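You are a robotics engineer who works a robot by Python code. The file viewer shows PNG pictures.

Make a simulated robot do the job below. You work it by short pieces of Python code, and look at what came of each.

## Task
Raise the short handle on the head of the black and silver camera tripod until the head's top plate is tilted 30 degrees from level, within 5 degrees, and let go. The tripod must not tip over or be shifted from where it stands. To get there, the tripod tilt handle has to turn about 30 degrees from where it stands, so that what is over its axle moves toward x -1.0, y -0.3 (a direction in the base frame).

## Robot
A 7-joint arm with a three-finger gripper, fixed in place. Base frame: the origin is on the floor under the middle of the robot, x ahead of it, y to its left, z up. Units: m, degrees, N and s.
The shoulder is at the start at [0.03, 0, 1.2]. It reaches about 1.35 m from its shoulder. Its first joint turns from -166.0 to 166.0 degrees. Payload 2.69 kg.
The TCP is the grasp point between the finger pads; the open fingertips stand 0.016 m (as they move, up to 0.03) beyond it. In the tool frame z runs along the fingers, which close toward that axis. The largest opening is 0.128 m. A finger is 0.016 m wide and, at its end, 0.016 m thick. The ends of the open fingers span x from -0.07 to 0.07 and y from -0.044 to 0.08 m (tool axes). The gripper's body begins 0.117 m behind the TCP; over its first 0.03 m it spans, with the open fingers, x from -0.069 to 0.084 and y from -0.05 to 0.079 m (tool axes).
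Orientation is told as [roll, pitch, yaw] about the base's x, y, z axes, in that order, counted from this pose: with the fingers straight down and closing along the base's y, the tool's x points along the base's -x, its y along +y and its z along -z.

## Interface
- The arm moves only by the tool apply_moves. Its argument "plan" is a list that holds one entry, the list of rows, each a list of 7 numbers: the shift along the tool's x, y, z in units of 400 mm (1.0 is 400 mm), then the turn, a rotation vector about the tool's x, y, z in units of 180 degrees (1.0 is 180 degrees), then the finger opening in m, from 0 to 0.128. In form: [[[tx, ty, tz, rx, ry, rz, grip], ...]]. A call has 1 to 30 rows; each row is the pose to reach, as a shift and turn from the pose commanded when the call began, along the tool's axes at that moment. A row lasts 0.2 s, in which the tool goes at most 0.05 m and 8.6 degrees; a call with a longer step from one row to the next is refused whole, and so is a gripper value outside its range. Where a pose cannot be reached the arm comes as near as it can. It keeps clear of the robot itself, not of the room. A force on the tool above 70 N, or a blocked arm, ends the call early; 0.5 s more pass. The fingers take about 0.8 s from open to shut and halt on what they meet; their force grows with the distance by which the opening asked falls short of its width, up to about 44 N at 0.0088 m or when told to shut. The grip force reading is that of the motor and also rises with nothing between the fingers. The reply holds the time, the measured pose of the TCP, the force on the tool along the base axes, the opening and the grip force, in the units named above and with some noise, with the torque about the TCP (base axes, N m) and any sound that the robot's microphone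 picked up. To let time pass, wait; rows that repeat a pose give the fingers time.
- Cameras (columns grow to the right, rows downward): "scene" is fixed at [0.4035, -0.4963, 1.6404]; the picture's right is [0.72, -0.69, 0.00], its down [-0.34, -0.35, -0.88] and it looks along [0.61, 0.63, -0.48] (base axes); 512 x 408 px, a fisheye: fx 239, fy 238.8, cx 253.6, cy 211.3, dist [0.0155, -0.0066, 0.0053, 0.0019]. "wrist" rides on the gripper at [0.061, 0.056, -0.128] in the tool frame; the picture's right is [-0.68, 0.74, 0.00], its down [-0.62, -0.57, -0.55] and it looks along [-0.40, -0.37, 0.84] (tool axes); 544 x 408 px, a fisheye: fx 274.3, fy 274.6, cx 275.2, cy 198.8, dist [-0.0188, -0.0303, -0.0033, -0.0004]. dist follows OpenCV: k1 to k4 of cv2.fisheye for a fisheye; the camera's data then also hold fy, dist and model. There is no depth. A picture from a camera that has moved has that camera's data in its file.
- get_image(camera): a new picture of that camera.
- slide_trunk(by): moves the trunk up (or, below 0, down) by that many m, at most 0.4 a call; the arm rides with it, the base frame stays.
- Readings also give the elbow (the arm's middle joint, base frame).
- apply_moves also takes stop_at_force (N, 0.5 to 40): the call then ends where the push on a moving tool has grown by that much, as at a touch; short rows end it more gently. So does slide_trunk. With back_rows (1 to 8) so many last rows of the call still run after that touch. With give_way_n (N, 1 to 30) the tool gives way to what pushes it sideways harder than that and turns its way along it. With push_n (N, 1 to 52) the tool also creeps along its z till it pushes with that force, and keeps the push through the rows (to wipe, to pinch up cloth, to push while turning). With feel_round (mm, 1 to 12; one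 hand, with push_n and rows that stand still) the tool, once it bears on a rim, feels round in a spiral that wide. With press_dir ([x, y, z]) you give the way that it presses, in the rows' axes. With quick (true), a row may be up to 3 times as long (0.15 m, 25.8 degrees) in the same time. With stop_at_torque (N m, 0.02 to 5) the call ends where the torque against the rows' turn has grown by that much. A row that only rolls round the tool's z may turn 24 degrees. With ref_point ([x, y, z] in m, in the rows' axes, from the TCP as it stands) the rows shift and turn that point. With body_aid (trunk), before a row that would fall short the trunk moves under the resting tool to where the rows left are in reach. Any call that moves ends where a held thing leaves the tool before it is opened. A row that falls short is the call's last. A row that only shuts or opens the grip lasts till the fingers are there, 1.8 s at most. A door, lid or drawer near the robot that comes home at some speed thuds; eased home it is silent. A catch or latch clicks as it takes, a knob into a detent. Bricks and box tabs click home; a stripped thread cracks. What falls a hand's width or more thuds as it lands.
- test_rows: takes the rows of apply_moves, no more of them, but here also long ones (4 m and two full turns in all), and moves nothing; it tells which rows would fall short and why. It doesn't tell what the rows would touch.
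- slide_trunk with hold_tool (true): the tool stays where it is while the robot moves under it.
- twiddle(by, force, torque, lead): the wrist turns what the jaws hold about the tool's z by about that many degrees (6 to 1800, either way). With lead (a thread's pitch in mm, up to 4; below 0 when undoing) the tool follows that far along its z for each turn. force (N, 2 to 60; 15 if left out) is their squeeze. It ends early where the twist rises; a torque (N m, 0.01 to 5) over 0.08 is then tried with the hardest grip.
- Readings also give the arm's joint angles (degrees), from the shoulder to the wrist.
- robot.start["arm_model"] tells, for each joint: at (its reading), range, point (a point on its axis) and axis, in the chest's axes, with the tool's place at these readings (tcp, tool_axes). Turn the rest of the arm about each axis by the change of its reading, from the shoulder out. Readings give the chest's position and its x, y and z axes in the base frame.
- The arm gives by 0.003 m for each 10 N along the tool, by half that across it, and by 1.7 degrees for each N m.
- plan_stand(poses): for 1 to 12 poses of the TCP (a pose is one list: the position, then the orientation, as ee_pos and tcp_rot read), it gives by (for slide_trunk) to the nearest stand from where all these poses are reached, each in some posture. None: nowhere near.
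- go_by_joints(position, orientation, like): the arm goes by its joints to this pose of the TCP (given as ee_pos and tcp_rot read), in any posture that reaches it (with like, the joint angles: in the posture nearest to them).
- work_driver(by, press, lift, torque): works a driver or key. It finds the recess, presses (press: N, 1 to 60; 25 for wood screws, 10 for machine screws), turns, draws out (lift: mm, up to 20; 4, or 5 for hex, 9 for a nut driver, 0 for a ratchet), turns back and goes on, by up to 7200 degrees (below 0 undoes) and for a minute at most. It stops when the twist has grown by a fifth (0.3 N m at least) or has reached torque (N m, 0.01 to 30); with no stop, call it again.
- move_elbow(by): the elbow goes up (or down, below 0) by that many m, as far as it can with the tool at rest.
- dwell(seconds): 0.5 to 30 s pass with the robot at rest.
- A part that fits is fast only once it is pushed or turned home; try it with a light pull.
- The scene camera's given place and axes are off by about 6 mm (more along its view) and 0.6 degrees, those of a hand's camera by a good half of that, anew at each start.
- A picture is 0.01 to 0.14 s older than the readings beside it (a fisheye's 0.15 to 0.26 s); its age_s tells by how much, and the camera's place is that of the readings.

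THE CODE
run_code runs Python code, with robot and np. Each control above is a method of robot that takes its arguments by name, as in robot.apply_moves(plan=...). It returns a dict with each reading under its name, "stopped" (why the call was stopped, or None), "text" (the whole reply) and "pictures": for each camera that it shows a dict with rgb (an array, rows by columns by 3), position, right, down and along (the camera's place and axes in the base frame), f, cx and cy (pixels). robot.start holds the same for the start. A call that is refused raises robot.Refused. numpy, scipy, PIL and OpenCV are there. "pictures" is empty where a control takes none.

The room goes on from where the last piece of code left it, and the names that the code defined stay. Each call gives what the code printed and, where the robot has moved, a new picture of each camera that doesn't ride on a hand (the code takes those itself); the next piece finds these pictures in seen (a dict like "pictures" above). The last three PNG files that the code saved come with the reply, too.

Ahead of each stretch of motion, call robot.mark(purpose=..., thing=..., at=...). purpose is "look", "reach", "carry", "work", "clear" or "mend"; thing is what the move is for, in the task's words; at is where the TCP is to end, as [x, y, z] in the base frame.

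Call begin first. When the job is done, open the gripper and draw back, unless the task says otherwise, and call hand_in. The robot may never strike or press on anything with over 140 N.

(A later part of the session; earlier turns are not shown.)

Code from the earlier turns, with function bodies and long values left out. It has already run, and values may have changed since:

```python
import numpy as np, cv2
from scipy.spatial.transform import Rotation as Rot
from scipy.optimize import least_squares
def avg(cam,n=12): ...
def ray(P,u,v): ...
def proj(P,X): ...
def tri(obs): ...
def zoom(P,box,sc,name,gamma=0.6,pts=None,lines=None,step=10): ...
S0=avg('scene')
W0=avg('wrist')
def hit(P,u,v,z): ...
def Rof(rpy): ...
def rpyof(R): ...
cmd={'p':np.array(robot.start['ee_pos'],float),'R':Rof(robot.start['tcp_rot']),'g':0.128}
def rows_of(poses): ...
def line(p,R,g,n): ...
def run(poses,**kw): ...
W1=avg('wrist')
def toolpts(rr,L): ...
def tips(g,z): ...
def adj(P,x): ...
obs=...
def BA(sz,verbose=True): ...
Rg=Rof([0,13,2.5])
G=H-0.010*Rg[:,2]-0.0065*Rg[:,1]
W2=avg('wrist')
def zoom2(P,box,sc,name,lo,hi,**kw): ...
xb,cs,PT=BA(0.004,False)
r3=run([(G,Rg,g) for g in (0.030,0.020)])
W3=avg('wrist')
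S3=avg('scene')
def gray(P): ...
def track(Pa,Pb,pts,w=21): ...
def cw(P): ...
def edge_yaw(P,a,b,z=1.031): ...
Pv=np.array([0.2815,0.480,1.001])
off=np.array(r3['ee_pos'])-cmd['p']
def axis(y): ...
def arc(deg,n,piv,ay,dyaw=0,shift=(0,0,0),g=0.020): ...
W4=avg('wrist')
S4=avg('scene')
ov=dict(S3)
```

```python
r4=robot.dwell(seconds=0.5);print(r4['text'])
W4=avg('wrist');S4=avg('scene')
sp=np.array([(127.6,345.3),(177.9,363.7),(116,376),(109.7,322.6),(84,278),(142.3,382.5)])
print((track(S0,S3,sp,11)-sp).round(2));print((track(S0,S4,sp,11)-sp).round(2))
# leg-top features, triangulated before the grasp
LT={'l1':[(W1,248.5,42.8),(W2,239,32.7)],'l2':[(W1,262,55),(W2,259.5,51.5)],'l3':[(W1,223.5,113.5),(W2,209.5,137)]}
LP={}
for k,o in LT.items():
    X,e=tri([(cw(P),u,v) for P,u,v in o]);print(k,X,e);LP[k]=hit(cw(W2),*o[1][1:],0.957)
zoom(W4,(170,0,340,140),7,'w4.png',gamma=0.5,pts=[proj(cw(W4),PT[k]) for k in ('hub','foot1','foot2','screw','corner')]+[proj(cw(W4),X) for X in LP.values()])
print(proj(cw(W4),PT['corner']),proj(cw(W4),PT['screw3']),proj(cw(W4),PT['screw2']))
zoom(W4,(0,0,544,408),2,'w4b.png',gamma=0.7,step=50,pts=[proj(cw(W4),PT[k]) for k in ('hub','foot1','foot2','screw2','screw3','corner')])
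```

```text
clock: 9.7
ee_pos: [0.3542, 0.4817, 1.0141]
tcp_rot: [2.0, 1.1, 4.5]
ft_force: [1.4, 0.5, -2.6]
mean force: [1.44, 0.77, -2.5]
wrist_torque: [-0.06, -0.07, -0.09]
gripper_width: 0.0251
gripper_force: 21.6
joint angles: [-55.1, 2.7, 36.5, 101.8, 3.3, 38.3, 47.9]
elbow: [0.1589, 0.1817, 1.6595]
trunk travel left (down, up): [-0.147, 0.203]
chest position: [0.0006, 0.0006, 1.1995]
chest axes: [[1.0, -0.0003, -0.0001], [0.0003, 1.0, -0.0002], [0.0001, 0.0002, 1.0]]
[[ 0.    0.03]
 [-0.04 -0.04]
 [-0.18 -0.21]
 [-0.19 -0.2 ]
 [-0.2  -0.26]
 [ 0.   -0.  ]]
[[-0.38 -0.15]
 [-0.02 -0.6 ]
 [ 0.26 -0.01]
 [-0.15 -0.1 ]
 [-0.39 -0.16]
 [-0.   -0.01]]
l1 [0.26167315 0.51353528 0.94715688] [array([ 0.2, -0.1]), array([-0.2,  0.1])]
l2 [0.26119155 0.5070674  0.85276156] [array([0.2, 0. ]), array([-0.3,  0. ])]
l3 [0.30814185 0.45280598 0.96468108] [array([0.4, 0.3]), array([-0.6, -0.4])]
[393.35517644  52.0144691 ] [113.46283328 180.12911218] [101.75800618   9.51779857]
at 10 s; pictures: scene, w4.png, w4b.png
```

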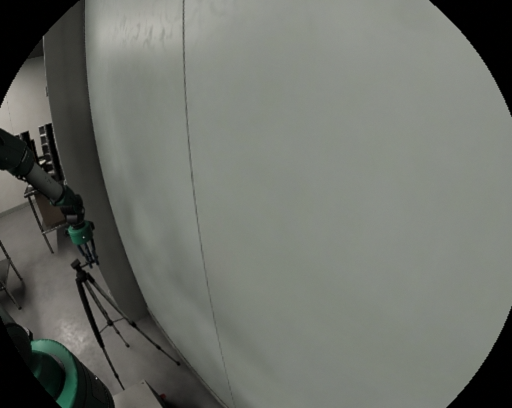

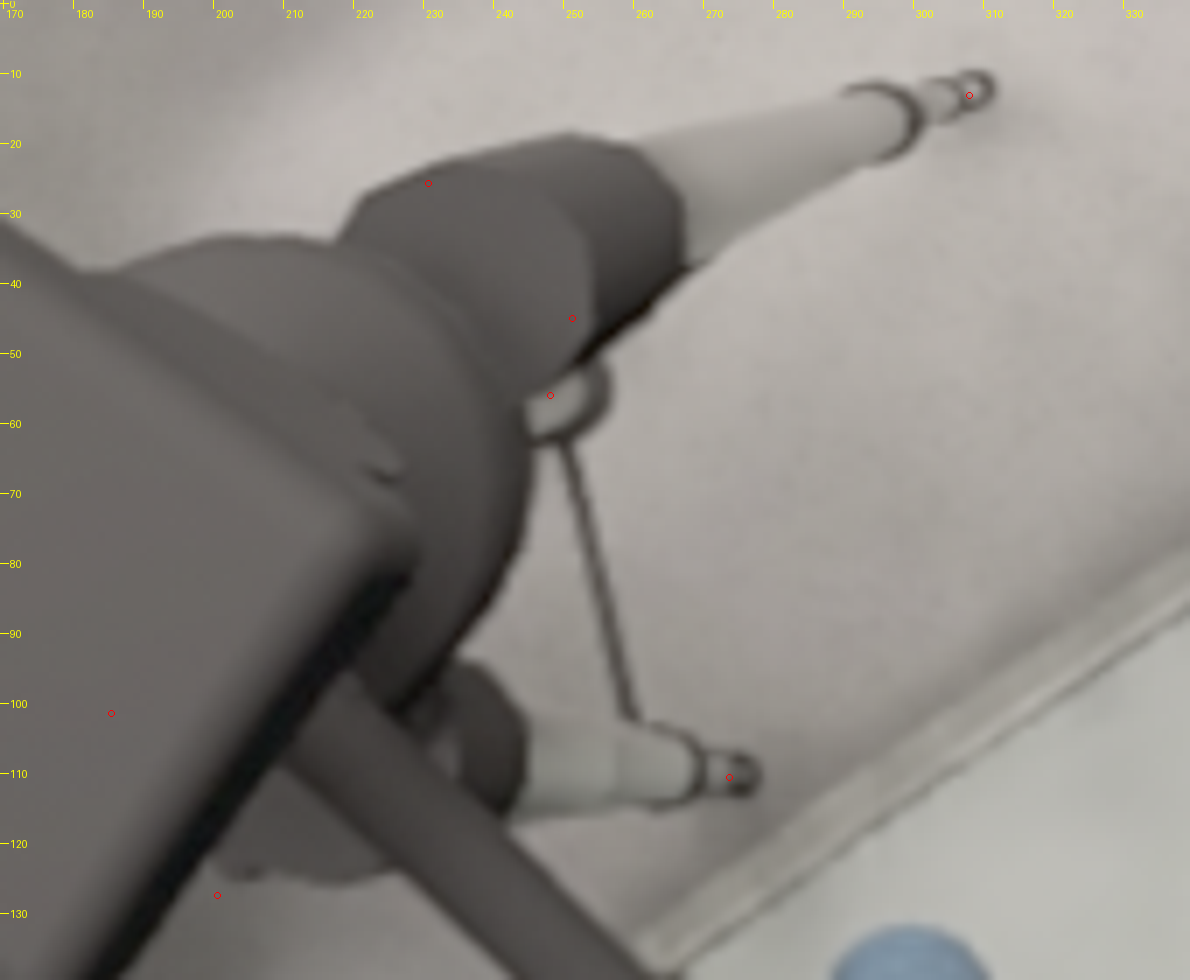

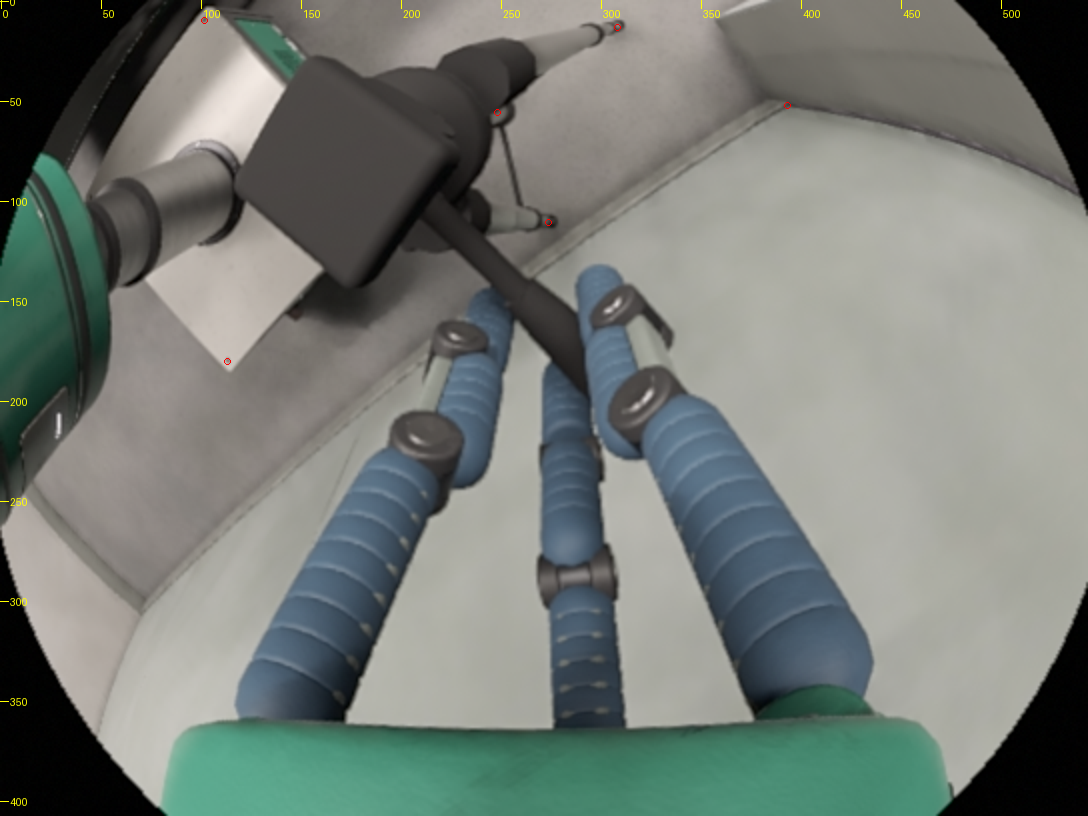

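```python
off4=np.array(r4['ee_pos'])-cmd['p'];print(off4)
sh=off-off4;print(sh)
poses=arc(18.2,8,Pv-off4,13.5,shift=sh)
robot.mark(purpose='work',thing='tripod tilt handle',at=poses[-1][0].tolist())
r5=run(poses,stop_at_force=15)
r5=robot.dwell(seconds=0.5);print(r5['text'])
W5=avg('wrist');S5=avg('scene')
print((track(S0,S5,sp,11)-sp).round(2))
zoom(W5,(0,0,544,408),2,'w4b.png',gamma=0.7,step=50,pts=[proj(cw(W5),PT[k]) for k in ('hub','foot1','foot2','screw2','screw3','corner')]+[proj(cw(W5),X) for X in LP.values()])
ov=dict(W3);ov['rgb']=np.stack([gray(W3),gray(W5),gray(W5)],-1)
zoom(ov,(105,0,360,215),4,'a.png',gamma=0.6)
ov=dict(S3);ov['rgb']=np.stack([gray(S0),gray(S5),gray(S5)],-1)
zoom(ov,(62,240,190,395),7,'c.png',gamma=0.6)
n=Rof(r5['tcp_rot'])@Rof(r3['tcp_rot']).T@[0,0,1];print(n,np.degrees(np.arccos(n[2])))
```

```text
[-0.00044107  0.00110932  0.00054965]
[ 1.31017914e-03 -1.36270868e-05 -1.09335478e-03]
clock: 12.0
ee_pos: [0.3489, 0.4789, 1.0342]
tcp_rot: [5.0, -16.5, 4.0]
ft_force: [2.1, 1.5, 2.2]
wrist_torque: [0.16, 0.15, -0.15]
gripper_width: 0.0255
gripper_force: 21.3
joint angles: [-61.8, -7.0, 41.6, 107.2, -25.0, 27.0, 78.3]
elbow: [0.1067, 0.141, 1.6735]
joints allow a turn about the tool's z of: [100.0, -260.0]
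trunk travel left (down, up): [-0.147, 0.203]
chest position: [0.0006, 0.0005, 1.1995]
chest axes: [[1.0, -0.0003, -0.0001], [0.0003, 1.0, -0.0001], [0.0001, 0.0001, 1.0]]
clock: 12.5
ee_pos: [0.3489, 0.4789, 1.0342]
tcp_rot: [5.0, -16.5, 3.9]
ft_force: [1.7, 2.0, 1.2]
mean force: [2.44, 1.5, 1.59]
wrist_torque: [0.21, 0.09, -0.17]
gripper_width: 0.0255
gripper_force: 21.5
joint angles: [-61.8, -7.0, 41.7, 107.2, -25.1, 27.1, 78.4]
elbow: [0.1067, 0.141, 1.6735]
trunk travel left (down, up): [-0.147, 0.203]
chest position: [0.0006, 0.0005, 1.1995]
chest axes: [[1.0, -0.0003, -0.0001], [0.0003, 1.0, -0.0001], [0.0001, 0.0001, 1.0]]
[[ 0.46 -0.16]
 [ 0.53 -0.  ]
 [ 0.28  0.14]
 [ 0.03 -0.02]
 [-0.49  0.1 ]
 [-0.    0.01]]
[-0.48157404 -0.11631802  0.86865215] 29.69761334832926
at 12 s; pictures: scene, w4b.png, a.png, c.png
```

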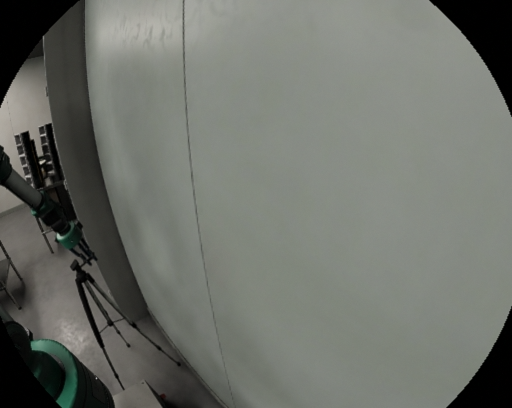

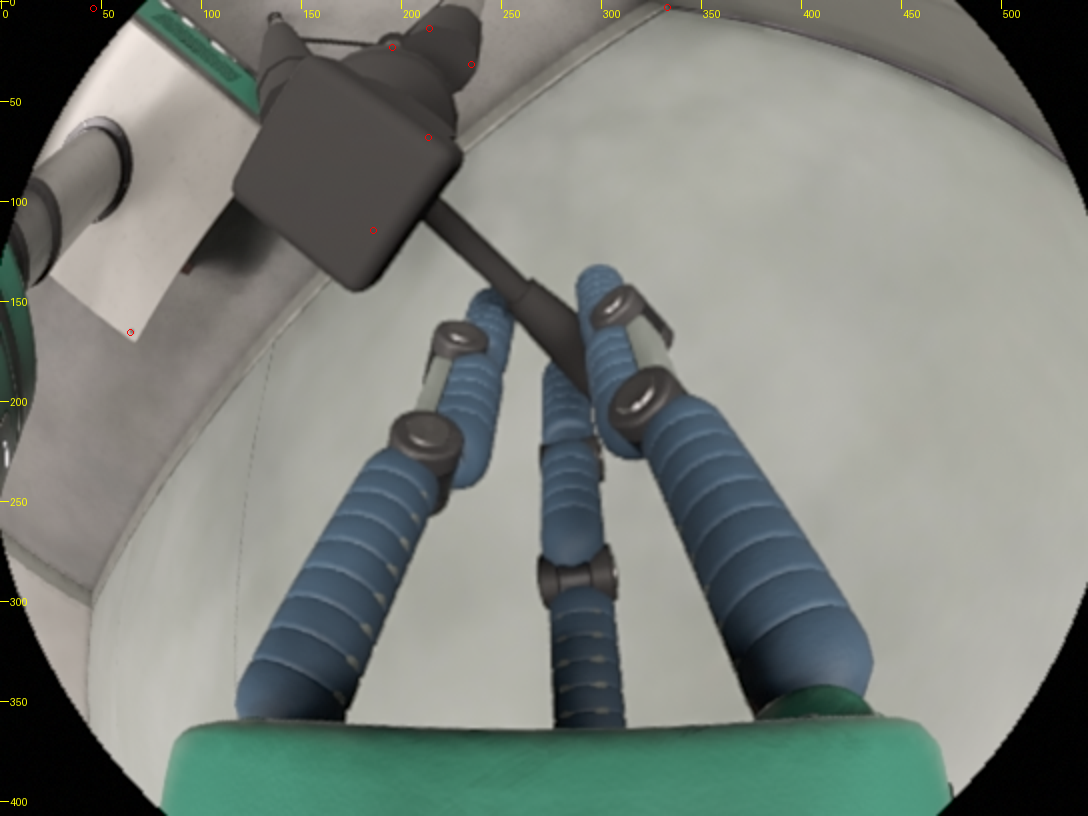

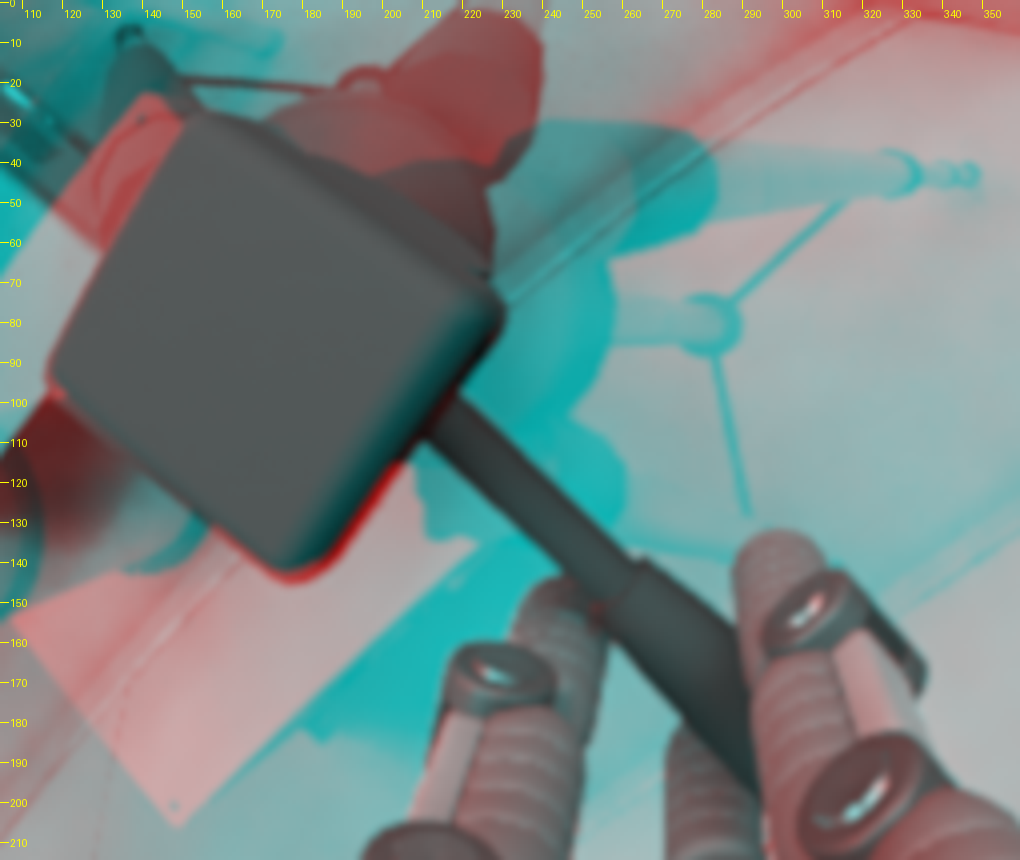

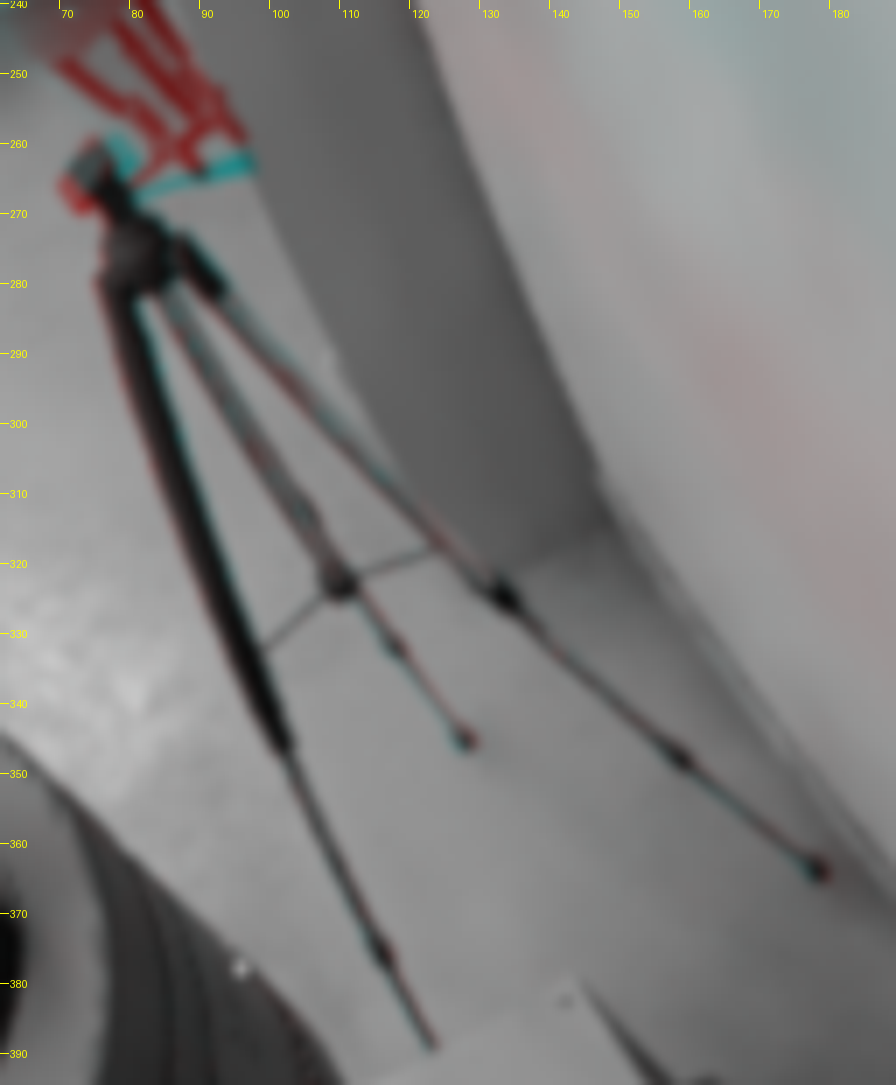

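```python
from scipy.ndimage import map_coordinates
def edgepts(P,a,b,n=10,w=4):
    g=P['rgb'].mean(2);a=np.array(a,float);b=np.array(b,float);t=(b-a)/np.linalg.norm(b-a);nn=np.array([-t[1],t[0]]);out=[]
    s=np.linspace(-w,w,16*w+1)
    for q in np.linspace(0,1,n):
        c=a+q*(b-a);xy=c+s[:,None]*nn
        v=map_coordinates(g,[xy[:,1],xy[:,0]],order=3);d=np.abs(np.gradient(v));i=np.argmax(d)
        out.append(xy[i])
    return np.array(out)
E={
'W0':(W0,{'plate':[((141,50),(146,40)),((142,56),(168,69.5))],'cone':[((213,77),(235,95))]}),
'W1':(W1,{'plate':[((171.5,76),(184,57)),((173,84.5),(204,109)),((215,108.5),(219,103.5)),((202,44),(206,47))],'cone':[((257,126),(284,156)),((288,134.5),(297,143))]}),
'W2':(W2,{'plate':[((118,92),(143,41)),((120,106),(169,143)),((189,137),(198,122))],'cone':[((257,155),(280,179)),((272,142),(298,163))],'rod':[((244,141),(252,148))]}),
'W3':(W3,{'plate':[((120,85),(148,35)),((122,99),(169,139.5)),((189,135),(200,119))],'cone':[((258,155),(277,176)),((272,142),(286,153))]}),
'W5':(W5,{'plate':[((118,86),(128,63)),((143,119),(170,142)),((190,138),(208,112)),((220,97),(228,85))],'cone':[((258,155),(277,176)),((270,142),(285,154))],'rod':[((214,112),(248,143)),((222,100),(259,137))]}),
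}
def getE(P,d): return {k:np.vstack([edgepts(P,a,b,max(3,int(np.hypot(a[0]-b[0],a[1]-b[1])/4)),3) for a,b in L]) for k,L in d.items()}
EP={k:getE(*v) for k,v in E.items()}
RY={k:{m:np.array([ray(cw(E[k][0]),*p) for p in pts]) for m,pts in d.items()} for k,d in EP.items()}
GS={'W0':(211.5,69.5),'W1':(258,117.7),'W2':(260.5,145.2),'W3':(259.7,144.8),'W5':(259.5,145.3)}
zoom(W5,(105,10,310,200),5,'a.png',gamma=0.6,pts=np.vstack(list(EP['W5'].values())+[[GS['W5']]]))
def boxdist(o,D,c,R,h,rho):
    o=R.T@(o-c);D=D@R;t0=-(D@o);t=t0[:,None]+np.linspace(-.04,.04,801)[None]
    X=o+t[...,None]*D[:,None];q=np.abs(X)-(h-rho)
    return (np.linalg.norm(np.maximum(q,0),axis=-1)+np.minimum(q.max(-1),0)).min(1)-rho
def linedist(o,D,a,u):
    n=np.cross(D,u);nn=np.linalg.norm(n,axis=1);d=np.abs(n@(a-o))/nn
    b=D@u;w=o-a;s=((w@u)-b*(D@w))/(1-b*b);return d,s
def resid(m,k,T=(np.eye(3),np.zeros(3))):
    Q,t=T;f=lambda X:Pv+t+Q@(X-Pv);C=cw(E[k][0]);o=C['position'];e=[]
    R=Q@Rot.from_euler('z',m[3]).as_matrix();c=f(m[:3]);sc=274/np.linalg.norm(c-o)
    e+=list(boxdist(o,RY[k]['plate'],c,R,m[4:7],m[7])*sc)
    a=f(m[8:11]);u=Q@np.array([np.cos(m[11])*np.cos(m[12]),np.sin(m[11])*np.cos(m[12]),-np.sin(m[12])]);sc=274/np.linalg.norm(a-o)
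    if 'cone' in RY[k]: d,s=linedist(o,RY[k]['cone'],a,u);e+=list((d-m[13]-m[14]*s)*sc)
    if 'rod' in RY[k]: d,s=linedist(o,RY[k]['rod'],a,u);e+=list((d-m[15])*sc)
    if k in GS: e+=list(proj(C,a)-GS[k])
    return e
m0=np.array([.282,.480,1.029,np.radians(14.6),.021,.02,.004,.002,*PT['gs'],np.radians(5.3),np.radians(12.6),.0053,.075,.004])
sig=np.array([.01,.01,.004,.05,.005,.005,.002,.001,.003,.003,.003,.02,.015,.002,.03,.002])
def fitall(free):
    def res(x):
        m=x[:16];e=list(0.3*(m-m0)/sig)
        for k in ('W0','W1','W2'): e+=resid(m,k)
        for i,k in enumerate(free):
            y=x[16+6*i:22+6*i];Q=Rot.from_euler('z',y[1]).as_matrix()@Rot.from_euler('x',y[2]).as_matrix()@Rot.from_euler('y',-y[0]).as_matrix()@Rot.from_euler('z',-m[3]).as_matrix()
            e+=resid(m,k,(Q,y[3:]));e+=[0.3*y[2]/0.004,0.3*y[3]/.005,0.3*y[4]/.005,0.3*y[5]/.005]
        return np.array(e)
    x0=np.r_[m0,np.ravel([[np.radians(a),np.radians(13),0,0,0,0] for a in free.values()])]
    s=least_squares(res,x0,x_scale=np.r_[sig,np.tile([.02,.02,.01,.003,.003,.003],len(free))],loss='soft_l1',f_scale=0.4,diff_step=None)
    sd=0.3*np.sqrt(np.diag(np.linalg.pinv(s.jac.T@s.jac)))
    print('rms',np.sqrt(np.mean(s.fun**2)),s.x[:16].round(4))
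    for i,k in enumerate(free): y=s.x[16+6*i:22+6*i];print(k,'tilt,yaw,roll',np.degrees(y[:3]).round(2),'+-',np.degrees(sd[16+6*i]).round(2),y[3:].round(4))
    return s
s=fitall({'W3':0,'W5':29})
```

```text
rms 0.33108660858302075 [0.2826 0.4795 1.026  0.256  0.0222 0.0196 0.0061 0.0013 0.334  0.4851
 0.9899 0.108  0.2218 0.0059 0.0924 0.0041]
W3 tilt,yaw,roll [-0.2  11.44 -0.03] +- 0.43 [0.0005 0.0027 0.0014]
W5 tilt,yaw,roll [2.642e+01 1.246e+01 1.000e-02] +- 0.44 [-0.0006  0.0014  0.0035]
at 12 s; pictures: a.png
```

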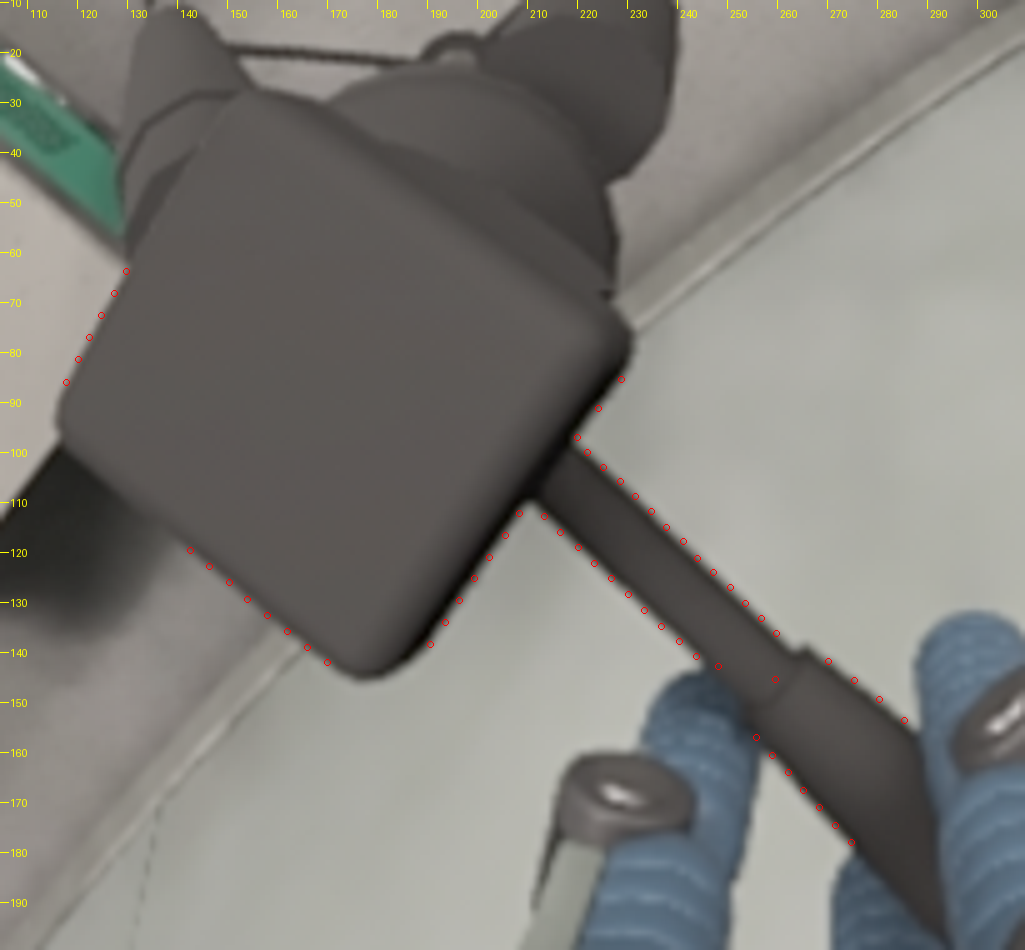

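```python
off5=np.array(r5['ee_pos'])-cmd['p']
poses=arc(3.5,3,np.array([0.2775,0.479,1.004])-off5,13,shift=(0.0028,0.0013,0.0003))
robot.mark(purpose='work',thing='tripod tilt handle',at=poses[-1][0].tolist())
r6=run(poses,stop_at_force=15)
r6=robot.dwell(seconds=0.5);print(r6['text'])
W6=avg('wrist');S6=avg('scene')
print((track(S0,S6,sp,11)-sp).round(2))
def addview(k,P,d,gs=None):
    E[k]=(P,d);EP[k]=getE(P,d);RY[k]={m:np.array([ray(cw(P),*p) for p in pts]) for m,pts in EP[k].items()}
    if gs is not None: GS[k]=tuple(gs)
addview('W6',W6,E['W5'][1],np.array(GS['W5'])+track(W5,W6,[(265,140)],11)[0]-(265,140))
zoom(W6,(105,10,310,200),5,'a.png',gamma=0.6,pts=np.vstack(list(EP['W6'].values())+[[GS['W6']]]))
s=fitall({'W3':0,'W5':27,'W6':30})
```

```text
clock: 13.5
ee_pos: [0.35, 0.4804, 1.0375]
tcp_rot: [5.3, -20.1, 4.3]
ft_force: [-0.6, -1.7, -0.7]
wrist_torque: [0.12, 0.05, 0.06]
gripper_width: 0.0249
gripper_force: 21.5
joint angles: [-63.3, -9.4, 44.4, 106.8, -33.3, 26.8, 86.6]
elbow: [0.0959, 0.1345, 1.6726]
joints allow a turn about the tool's z of: [90.0, -270.0]
trunk travel left (down, up): [-0.147, 0.203]
chest position: [0.0005, 0.0005, 1.1995]
chest axes: [[1.0, -0.0003, 0.0], [0.0003, 1.0, -0.0001], [0.0, 0.0001, 1.0]]
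clock: 14.0
ee_pos: [0.3503, 0.4803, 1.0375]
tcp_rot: [5.3, -20.3, 4.3]
ft_force: [0.5, -1.6, -1.7]
mean force: [0.06, -1.03, -1.6]
wrist_torque: [0.05, 0.04, 0.1]
gripper_width: 0.0249
gripper_force: 21.7
joint angles: [-63.3, -9.4, 44.5, 106.7, -33.4, 26.8, 86.7]
elbow: [0.0959, 0.1345, 1.6726]
trunk travel left (down, up): [-0.147, 0.203]
chest position: [0.0006, 0.0004, 1.1995]
chest axes: [[1.0, -0.0003, -0.0001], [0.0003, 1.0, -0.0001], [0.0001, 0.0001, 1.0]]
[[ 0.58 -0.16]
 [ 0.68 -0.04]
 [ 0.41 -0.03]
 [ 0.25 -0.11]
 [-0.04 -0.02]
 [-0.03  0.04]]
rms 0.39773095447782236 [ 0.2826  0.4797  1.0261  0.2574  0.0221  0.0195  0.0055 -0.0017  0.3339
  0.4849  0.9896  0.1094  0.2232  0.0058  0.0938  0.0041]
W3 tilt,yaw,roll [-0.13 11.54 -0.04] +- 0.15 [0.0005 0.0027 0.0014]
W5 tilt,yaw,roll [26.58 12.52  0.09] +- 0.17 [-0.0006  0.0015  0.0037]
W6 tilt,yaw,roll [30.1 13.1 -0.1] +- 0.16 [0.0017 0.0016 0.004 ]
at 14 s; pictures: scene, a.png
```

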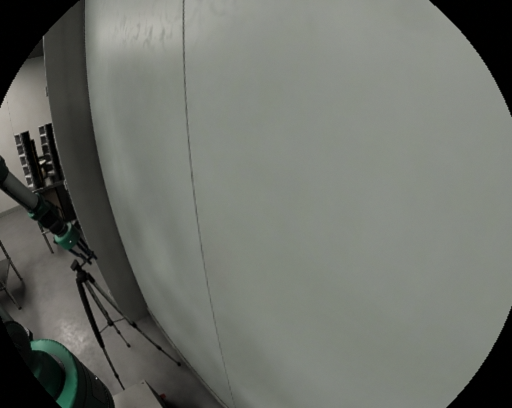

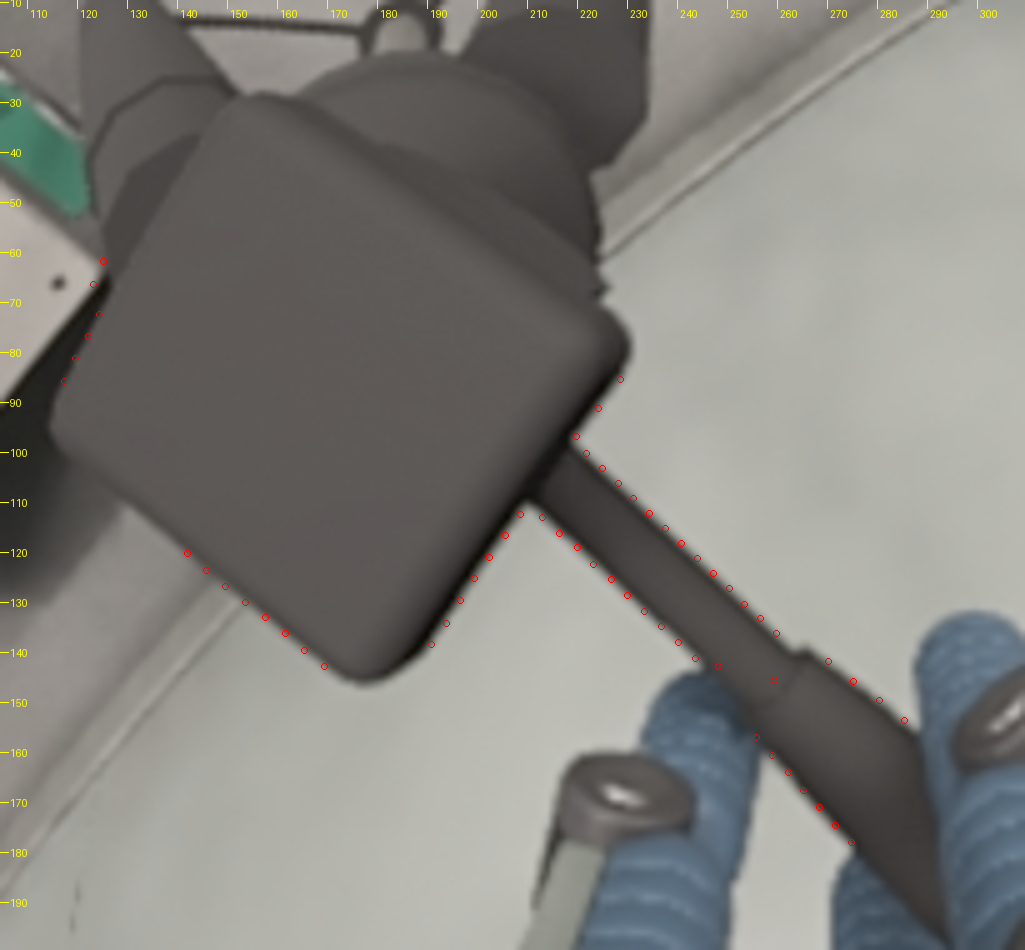

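```python
back=cmd['p']-0.13*cmd['R'][:,2]
robot.mark(purpose='clear',thing='tripod tilt handle',at=back.tolist())
r7=run([(cmd['p'],cmd['R'],0.045)])
W7=avg('wrist');S7=avg('scene')
print((track(S0,S7,sp,11)-sp).round(2))
ov=dict(W3);ov['rgb']=np.stack([gray(W6),gray(W7),gray(W7)],-1)
zoom(ov,(105,0,360,215),4,'a.png',gamma=0.6)
zoom(W7,(105,0,360,215),4,'b.png',gamma=0.6)
zoom(S7,(55,235,115,290),18,'c.png',step=5)
print(robot.test_rows(plan=[rows_of(line(back,cmd['R'],0.045,7))])['text'])
```

```text
clock: 15.0
ee_pos: [0.349, 0.4806, 1.039]
tcp_rot: [5.4, -20.4, 4.2]
ft_force: [-0.2, -0.7, -0.3]
mean force: [0.45, -0.83, -0.96]
wrist_torque: [0.02, 0.0, -0.01]
gripper_width: 0.0451
gripper_force: 0.0
joint angles: [-63.3, -9.5, 44.4, 106.8, -33.4, 26.8, 86.6]
elbow: [0.0981, 0.1334, 1.6706]
joints allow a turn about the tool's z of: [90.0, -270.0]
trunk travel left (down, up): [-0.147, 0.203]
chest position: [0.0005, 0.0004, 1.1995]
chest axes: [[1.0, -0.0003, 0.0], [0.0003, 1.0, -0.0001], [0.0, 0.0001, 1.0]]
[[ 0.59 -0.16]
 [ 0.7   0.01]
 [ 0.54 -0.21]
 [ 0.79 -0.03]
 [ 0.79 -0.14]
 [-0.03  0.03]]
every row is in reach
at 15 s; pictures: scene, a.png, b.png, c.png
```

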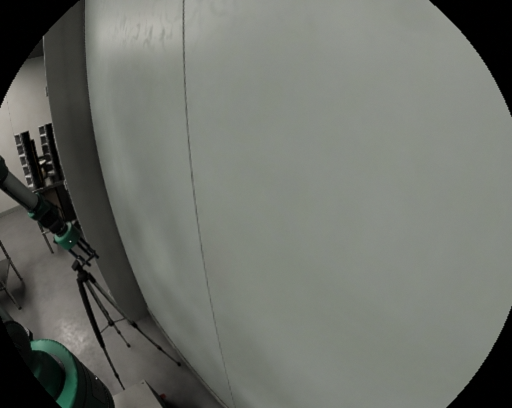

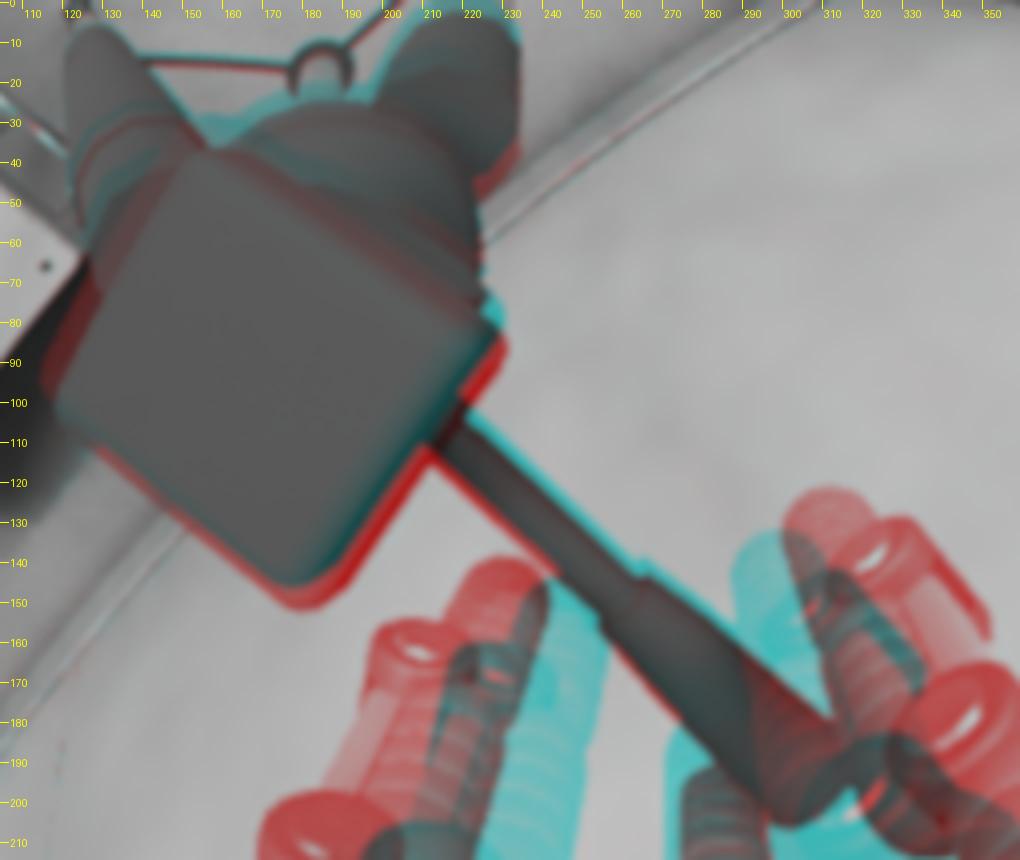

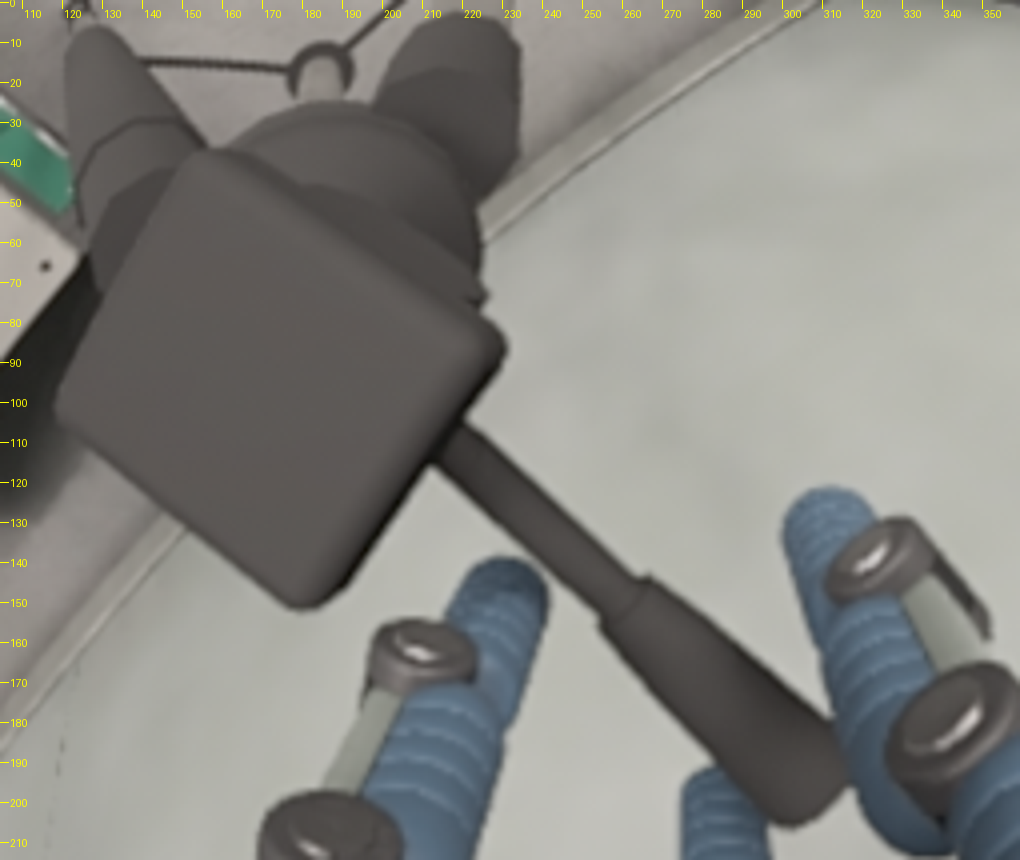

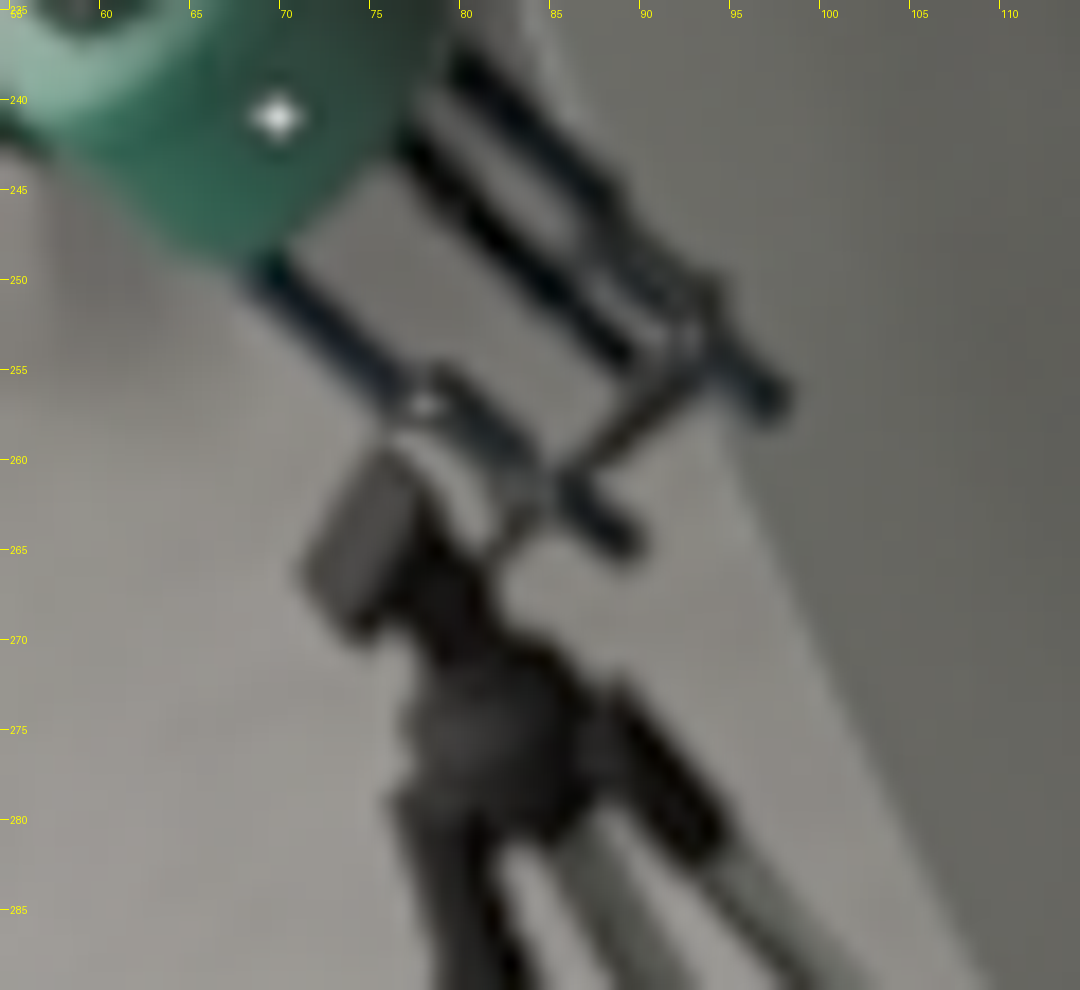

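```python
poses=line(back,cmd['R'],0.045,7)
r8=run(poses)
r8=robot.dwell(seconds=2);print(r8['text'])
W8=avg('wrist');S8=avg('scene')
print((track(S0,S8,sp,11)-sp).round(2))
zoom(W8,(160,20,330,170),6,'b.png',gamma=0.6)
zoom(S8,(62,245,112,290),20,'c.png',step=5)
```

```text
clock: 16.9
ee_pos: [0.3056, 0.4662, 1.1604]
tcp_rot: [5.4, -20.4, 4.2]
ft_force: [0.2, 0.1, 0.0]
wrist_torque: [-0.07, 0.01, -0.02]
gripper_width: 0.0451
gripper_force: 0.1
joint angles: [-67.3, -17.7, 36.1, 111.0, -25.0, 38.9, 80.1]
elbow: [0.0489, 0.0406, 1.7099]
joints allow a turn about the tool's z of: [90.0, -250.0]
trunk travel left (down, up): [-0.147, 0.203]
chest position: [0.0006, 0.0006, 1.1995]
chest axes: [[1.0, -0.0003, -0.0001], [0.0003, 1.0, -0.0002], [0.0001, 0.0002, 1.0]]
clock: 18.9
ee_pos: [0.3056, 0.4661, 1.1604]
tcp_rot: [5.3, -20.4, 4.3]
ft_force: [0.6, -0.1, -1.0]
mean force: [0.01, 0.14, -0.04]
wrist_torque: [0.03, -0.04, -0.04]
gripper_width: 0.0451
gripper_force: 0.1
joint angles: [-67.3, -17.7, 36.1, 111.0, -25.0, 39.0, 80.0]
elbow: [0.0489, 0.0406, 1.7099]
trunk travel left (down, up): [-0.147, 0.203]
chest position: [0.0005, 0.0004, 1.1995]
chest axes: [[1.0, -0.0003, 0.0], [0.0003, 1.0, -0.0001], [0.0, 0.0001, 1.0]]
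[[ 0.6  -0.17]
 [ 0.7  -0.01]
 [ 0.56 -0.18]
 [ 0.81 -0.05]
 [ 0.7  -0.19]
 [-0.04  0.04]]
at 19 s; pictures: scene, b.png, c.png
```

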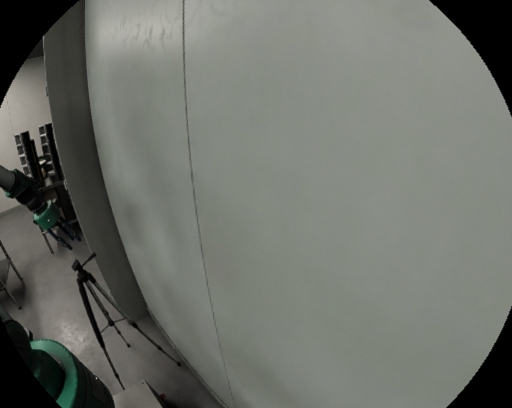

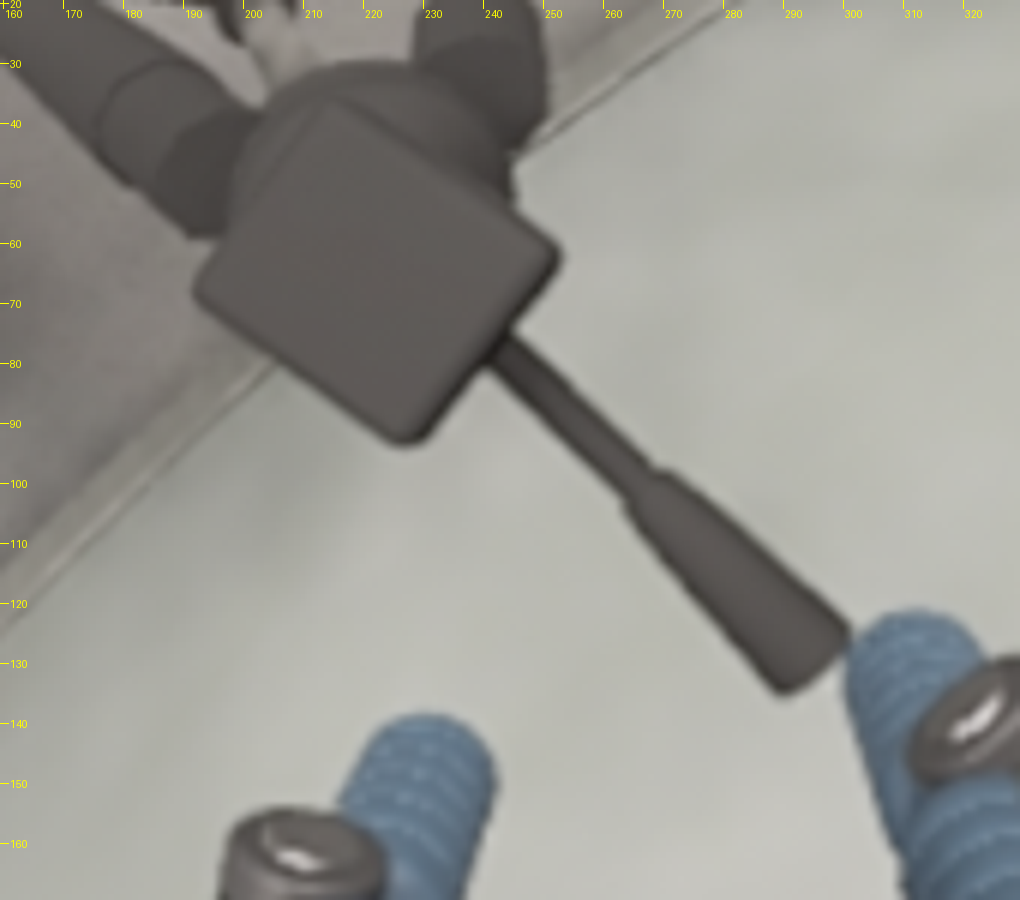

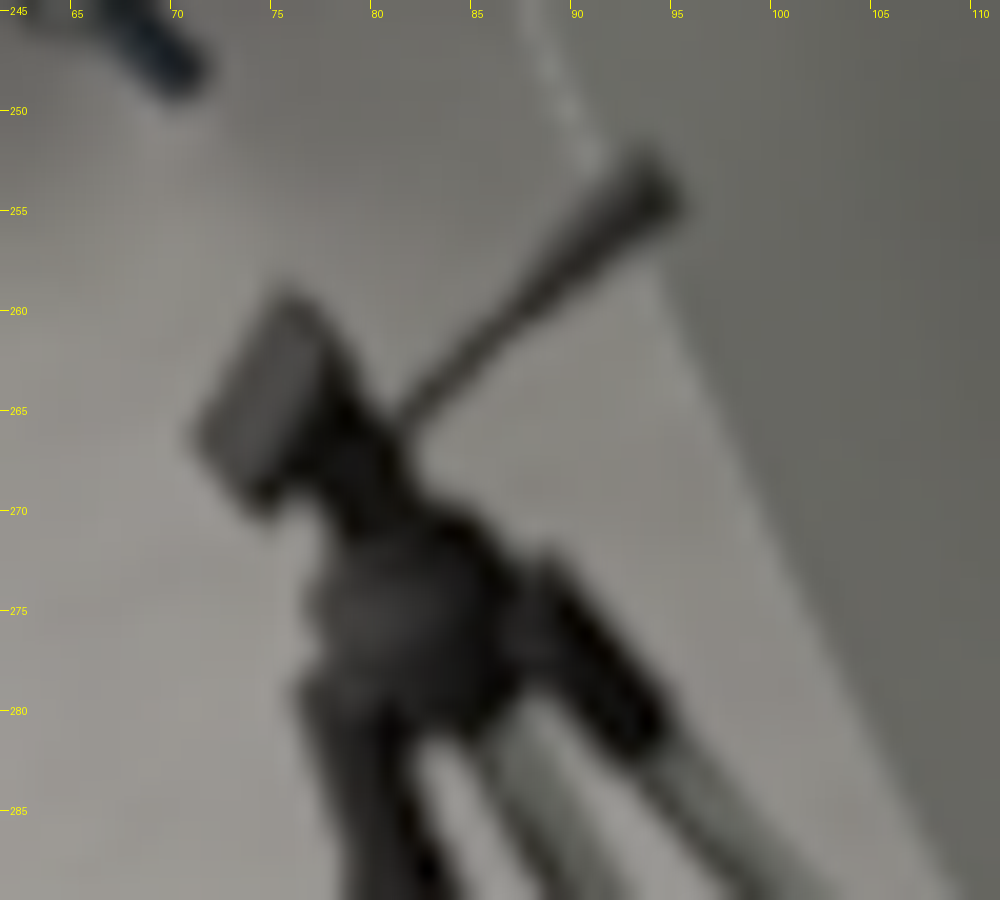

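```python
Sc=cs['S'];Wc=cw(W8)
e,er=tri([(Sc,94.7,253.6),(Wc,295.5,130.7),(cw(W7),310,198)]);g,gr=tri([(Sc,87.2,260.2),(Wc,266.7,101),(cw(W7),260.5,149.3)])
A,_=tri([(Sc,70.7,266.3),(Wc,213.5,35)]);B,_=tri([(Sc,75.8,258.6),(Wc,252,60.5)])
el=lambda v:np.degrees(np.arcsin(v[2]/np.linalg.norm(v)))
print(e,er,g,gr)
print('handle slope change',el(e-g)-el(PT['end']-PT['gs']),'plate edge',el(B-A))
a=np.radians(14);ux=np.array([np.cos(a),np.sin(a),0]);ang=lambda v:np.degrees(np.arctan2(v[2],v@ux))
print('turn of plate-to-handle-end line',ang(e-(A+B)/2)-ang(PT['end']-(PT['A']+PT['B'])/2))
q=track(S0,S8,sp,11)
for i in (0,1): print('foot shift',(hit(Sc,*q[i],.015)-hit(Sc,*sp[i],.015)).round(4))
```

```text
[0.38165446 0.48609587 1.0348357 ] [array([ 0.2, -0.5]), array([-0.4, -0.9]), array([-2.7, -0.4])] [0.337436   0.48294959 1.02104375] [array([ 0.4, -0.6]), array([-1.1, -2. ]), array([-2.6,  0.7])]
handle slope change 29.91516285147216 plate edge 26.707125507404665
turn of plate-to-handle-end line 31.29843778057413
foot shift [ 0.005  -0.0013  0.    ]
foot shift [ 0.0042 -0.003   0.    ]
at 19 s; pictures: none, as the robot has not moved
```

Request:
hand_in()

```text
Handed in.
```

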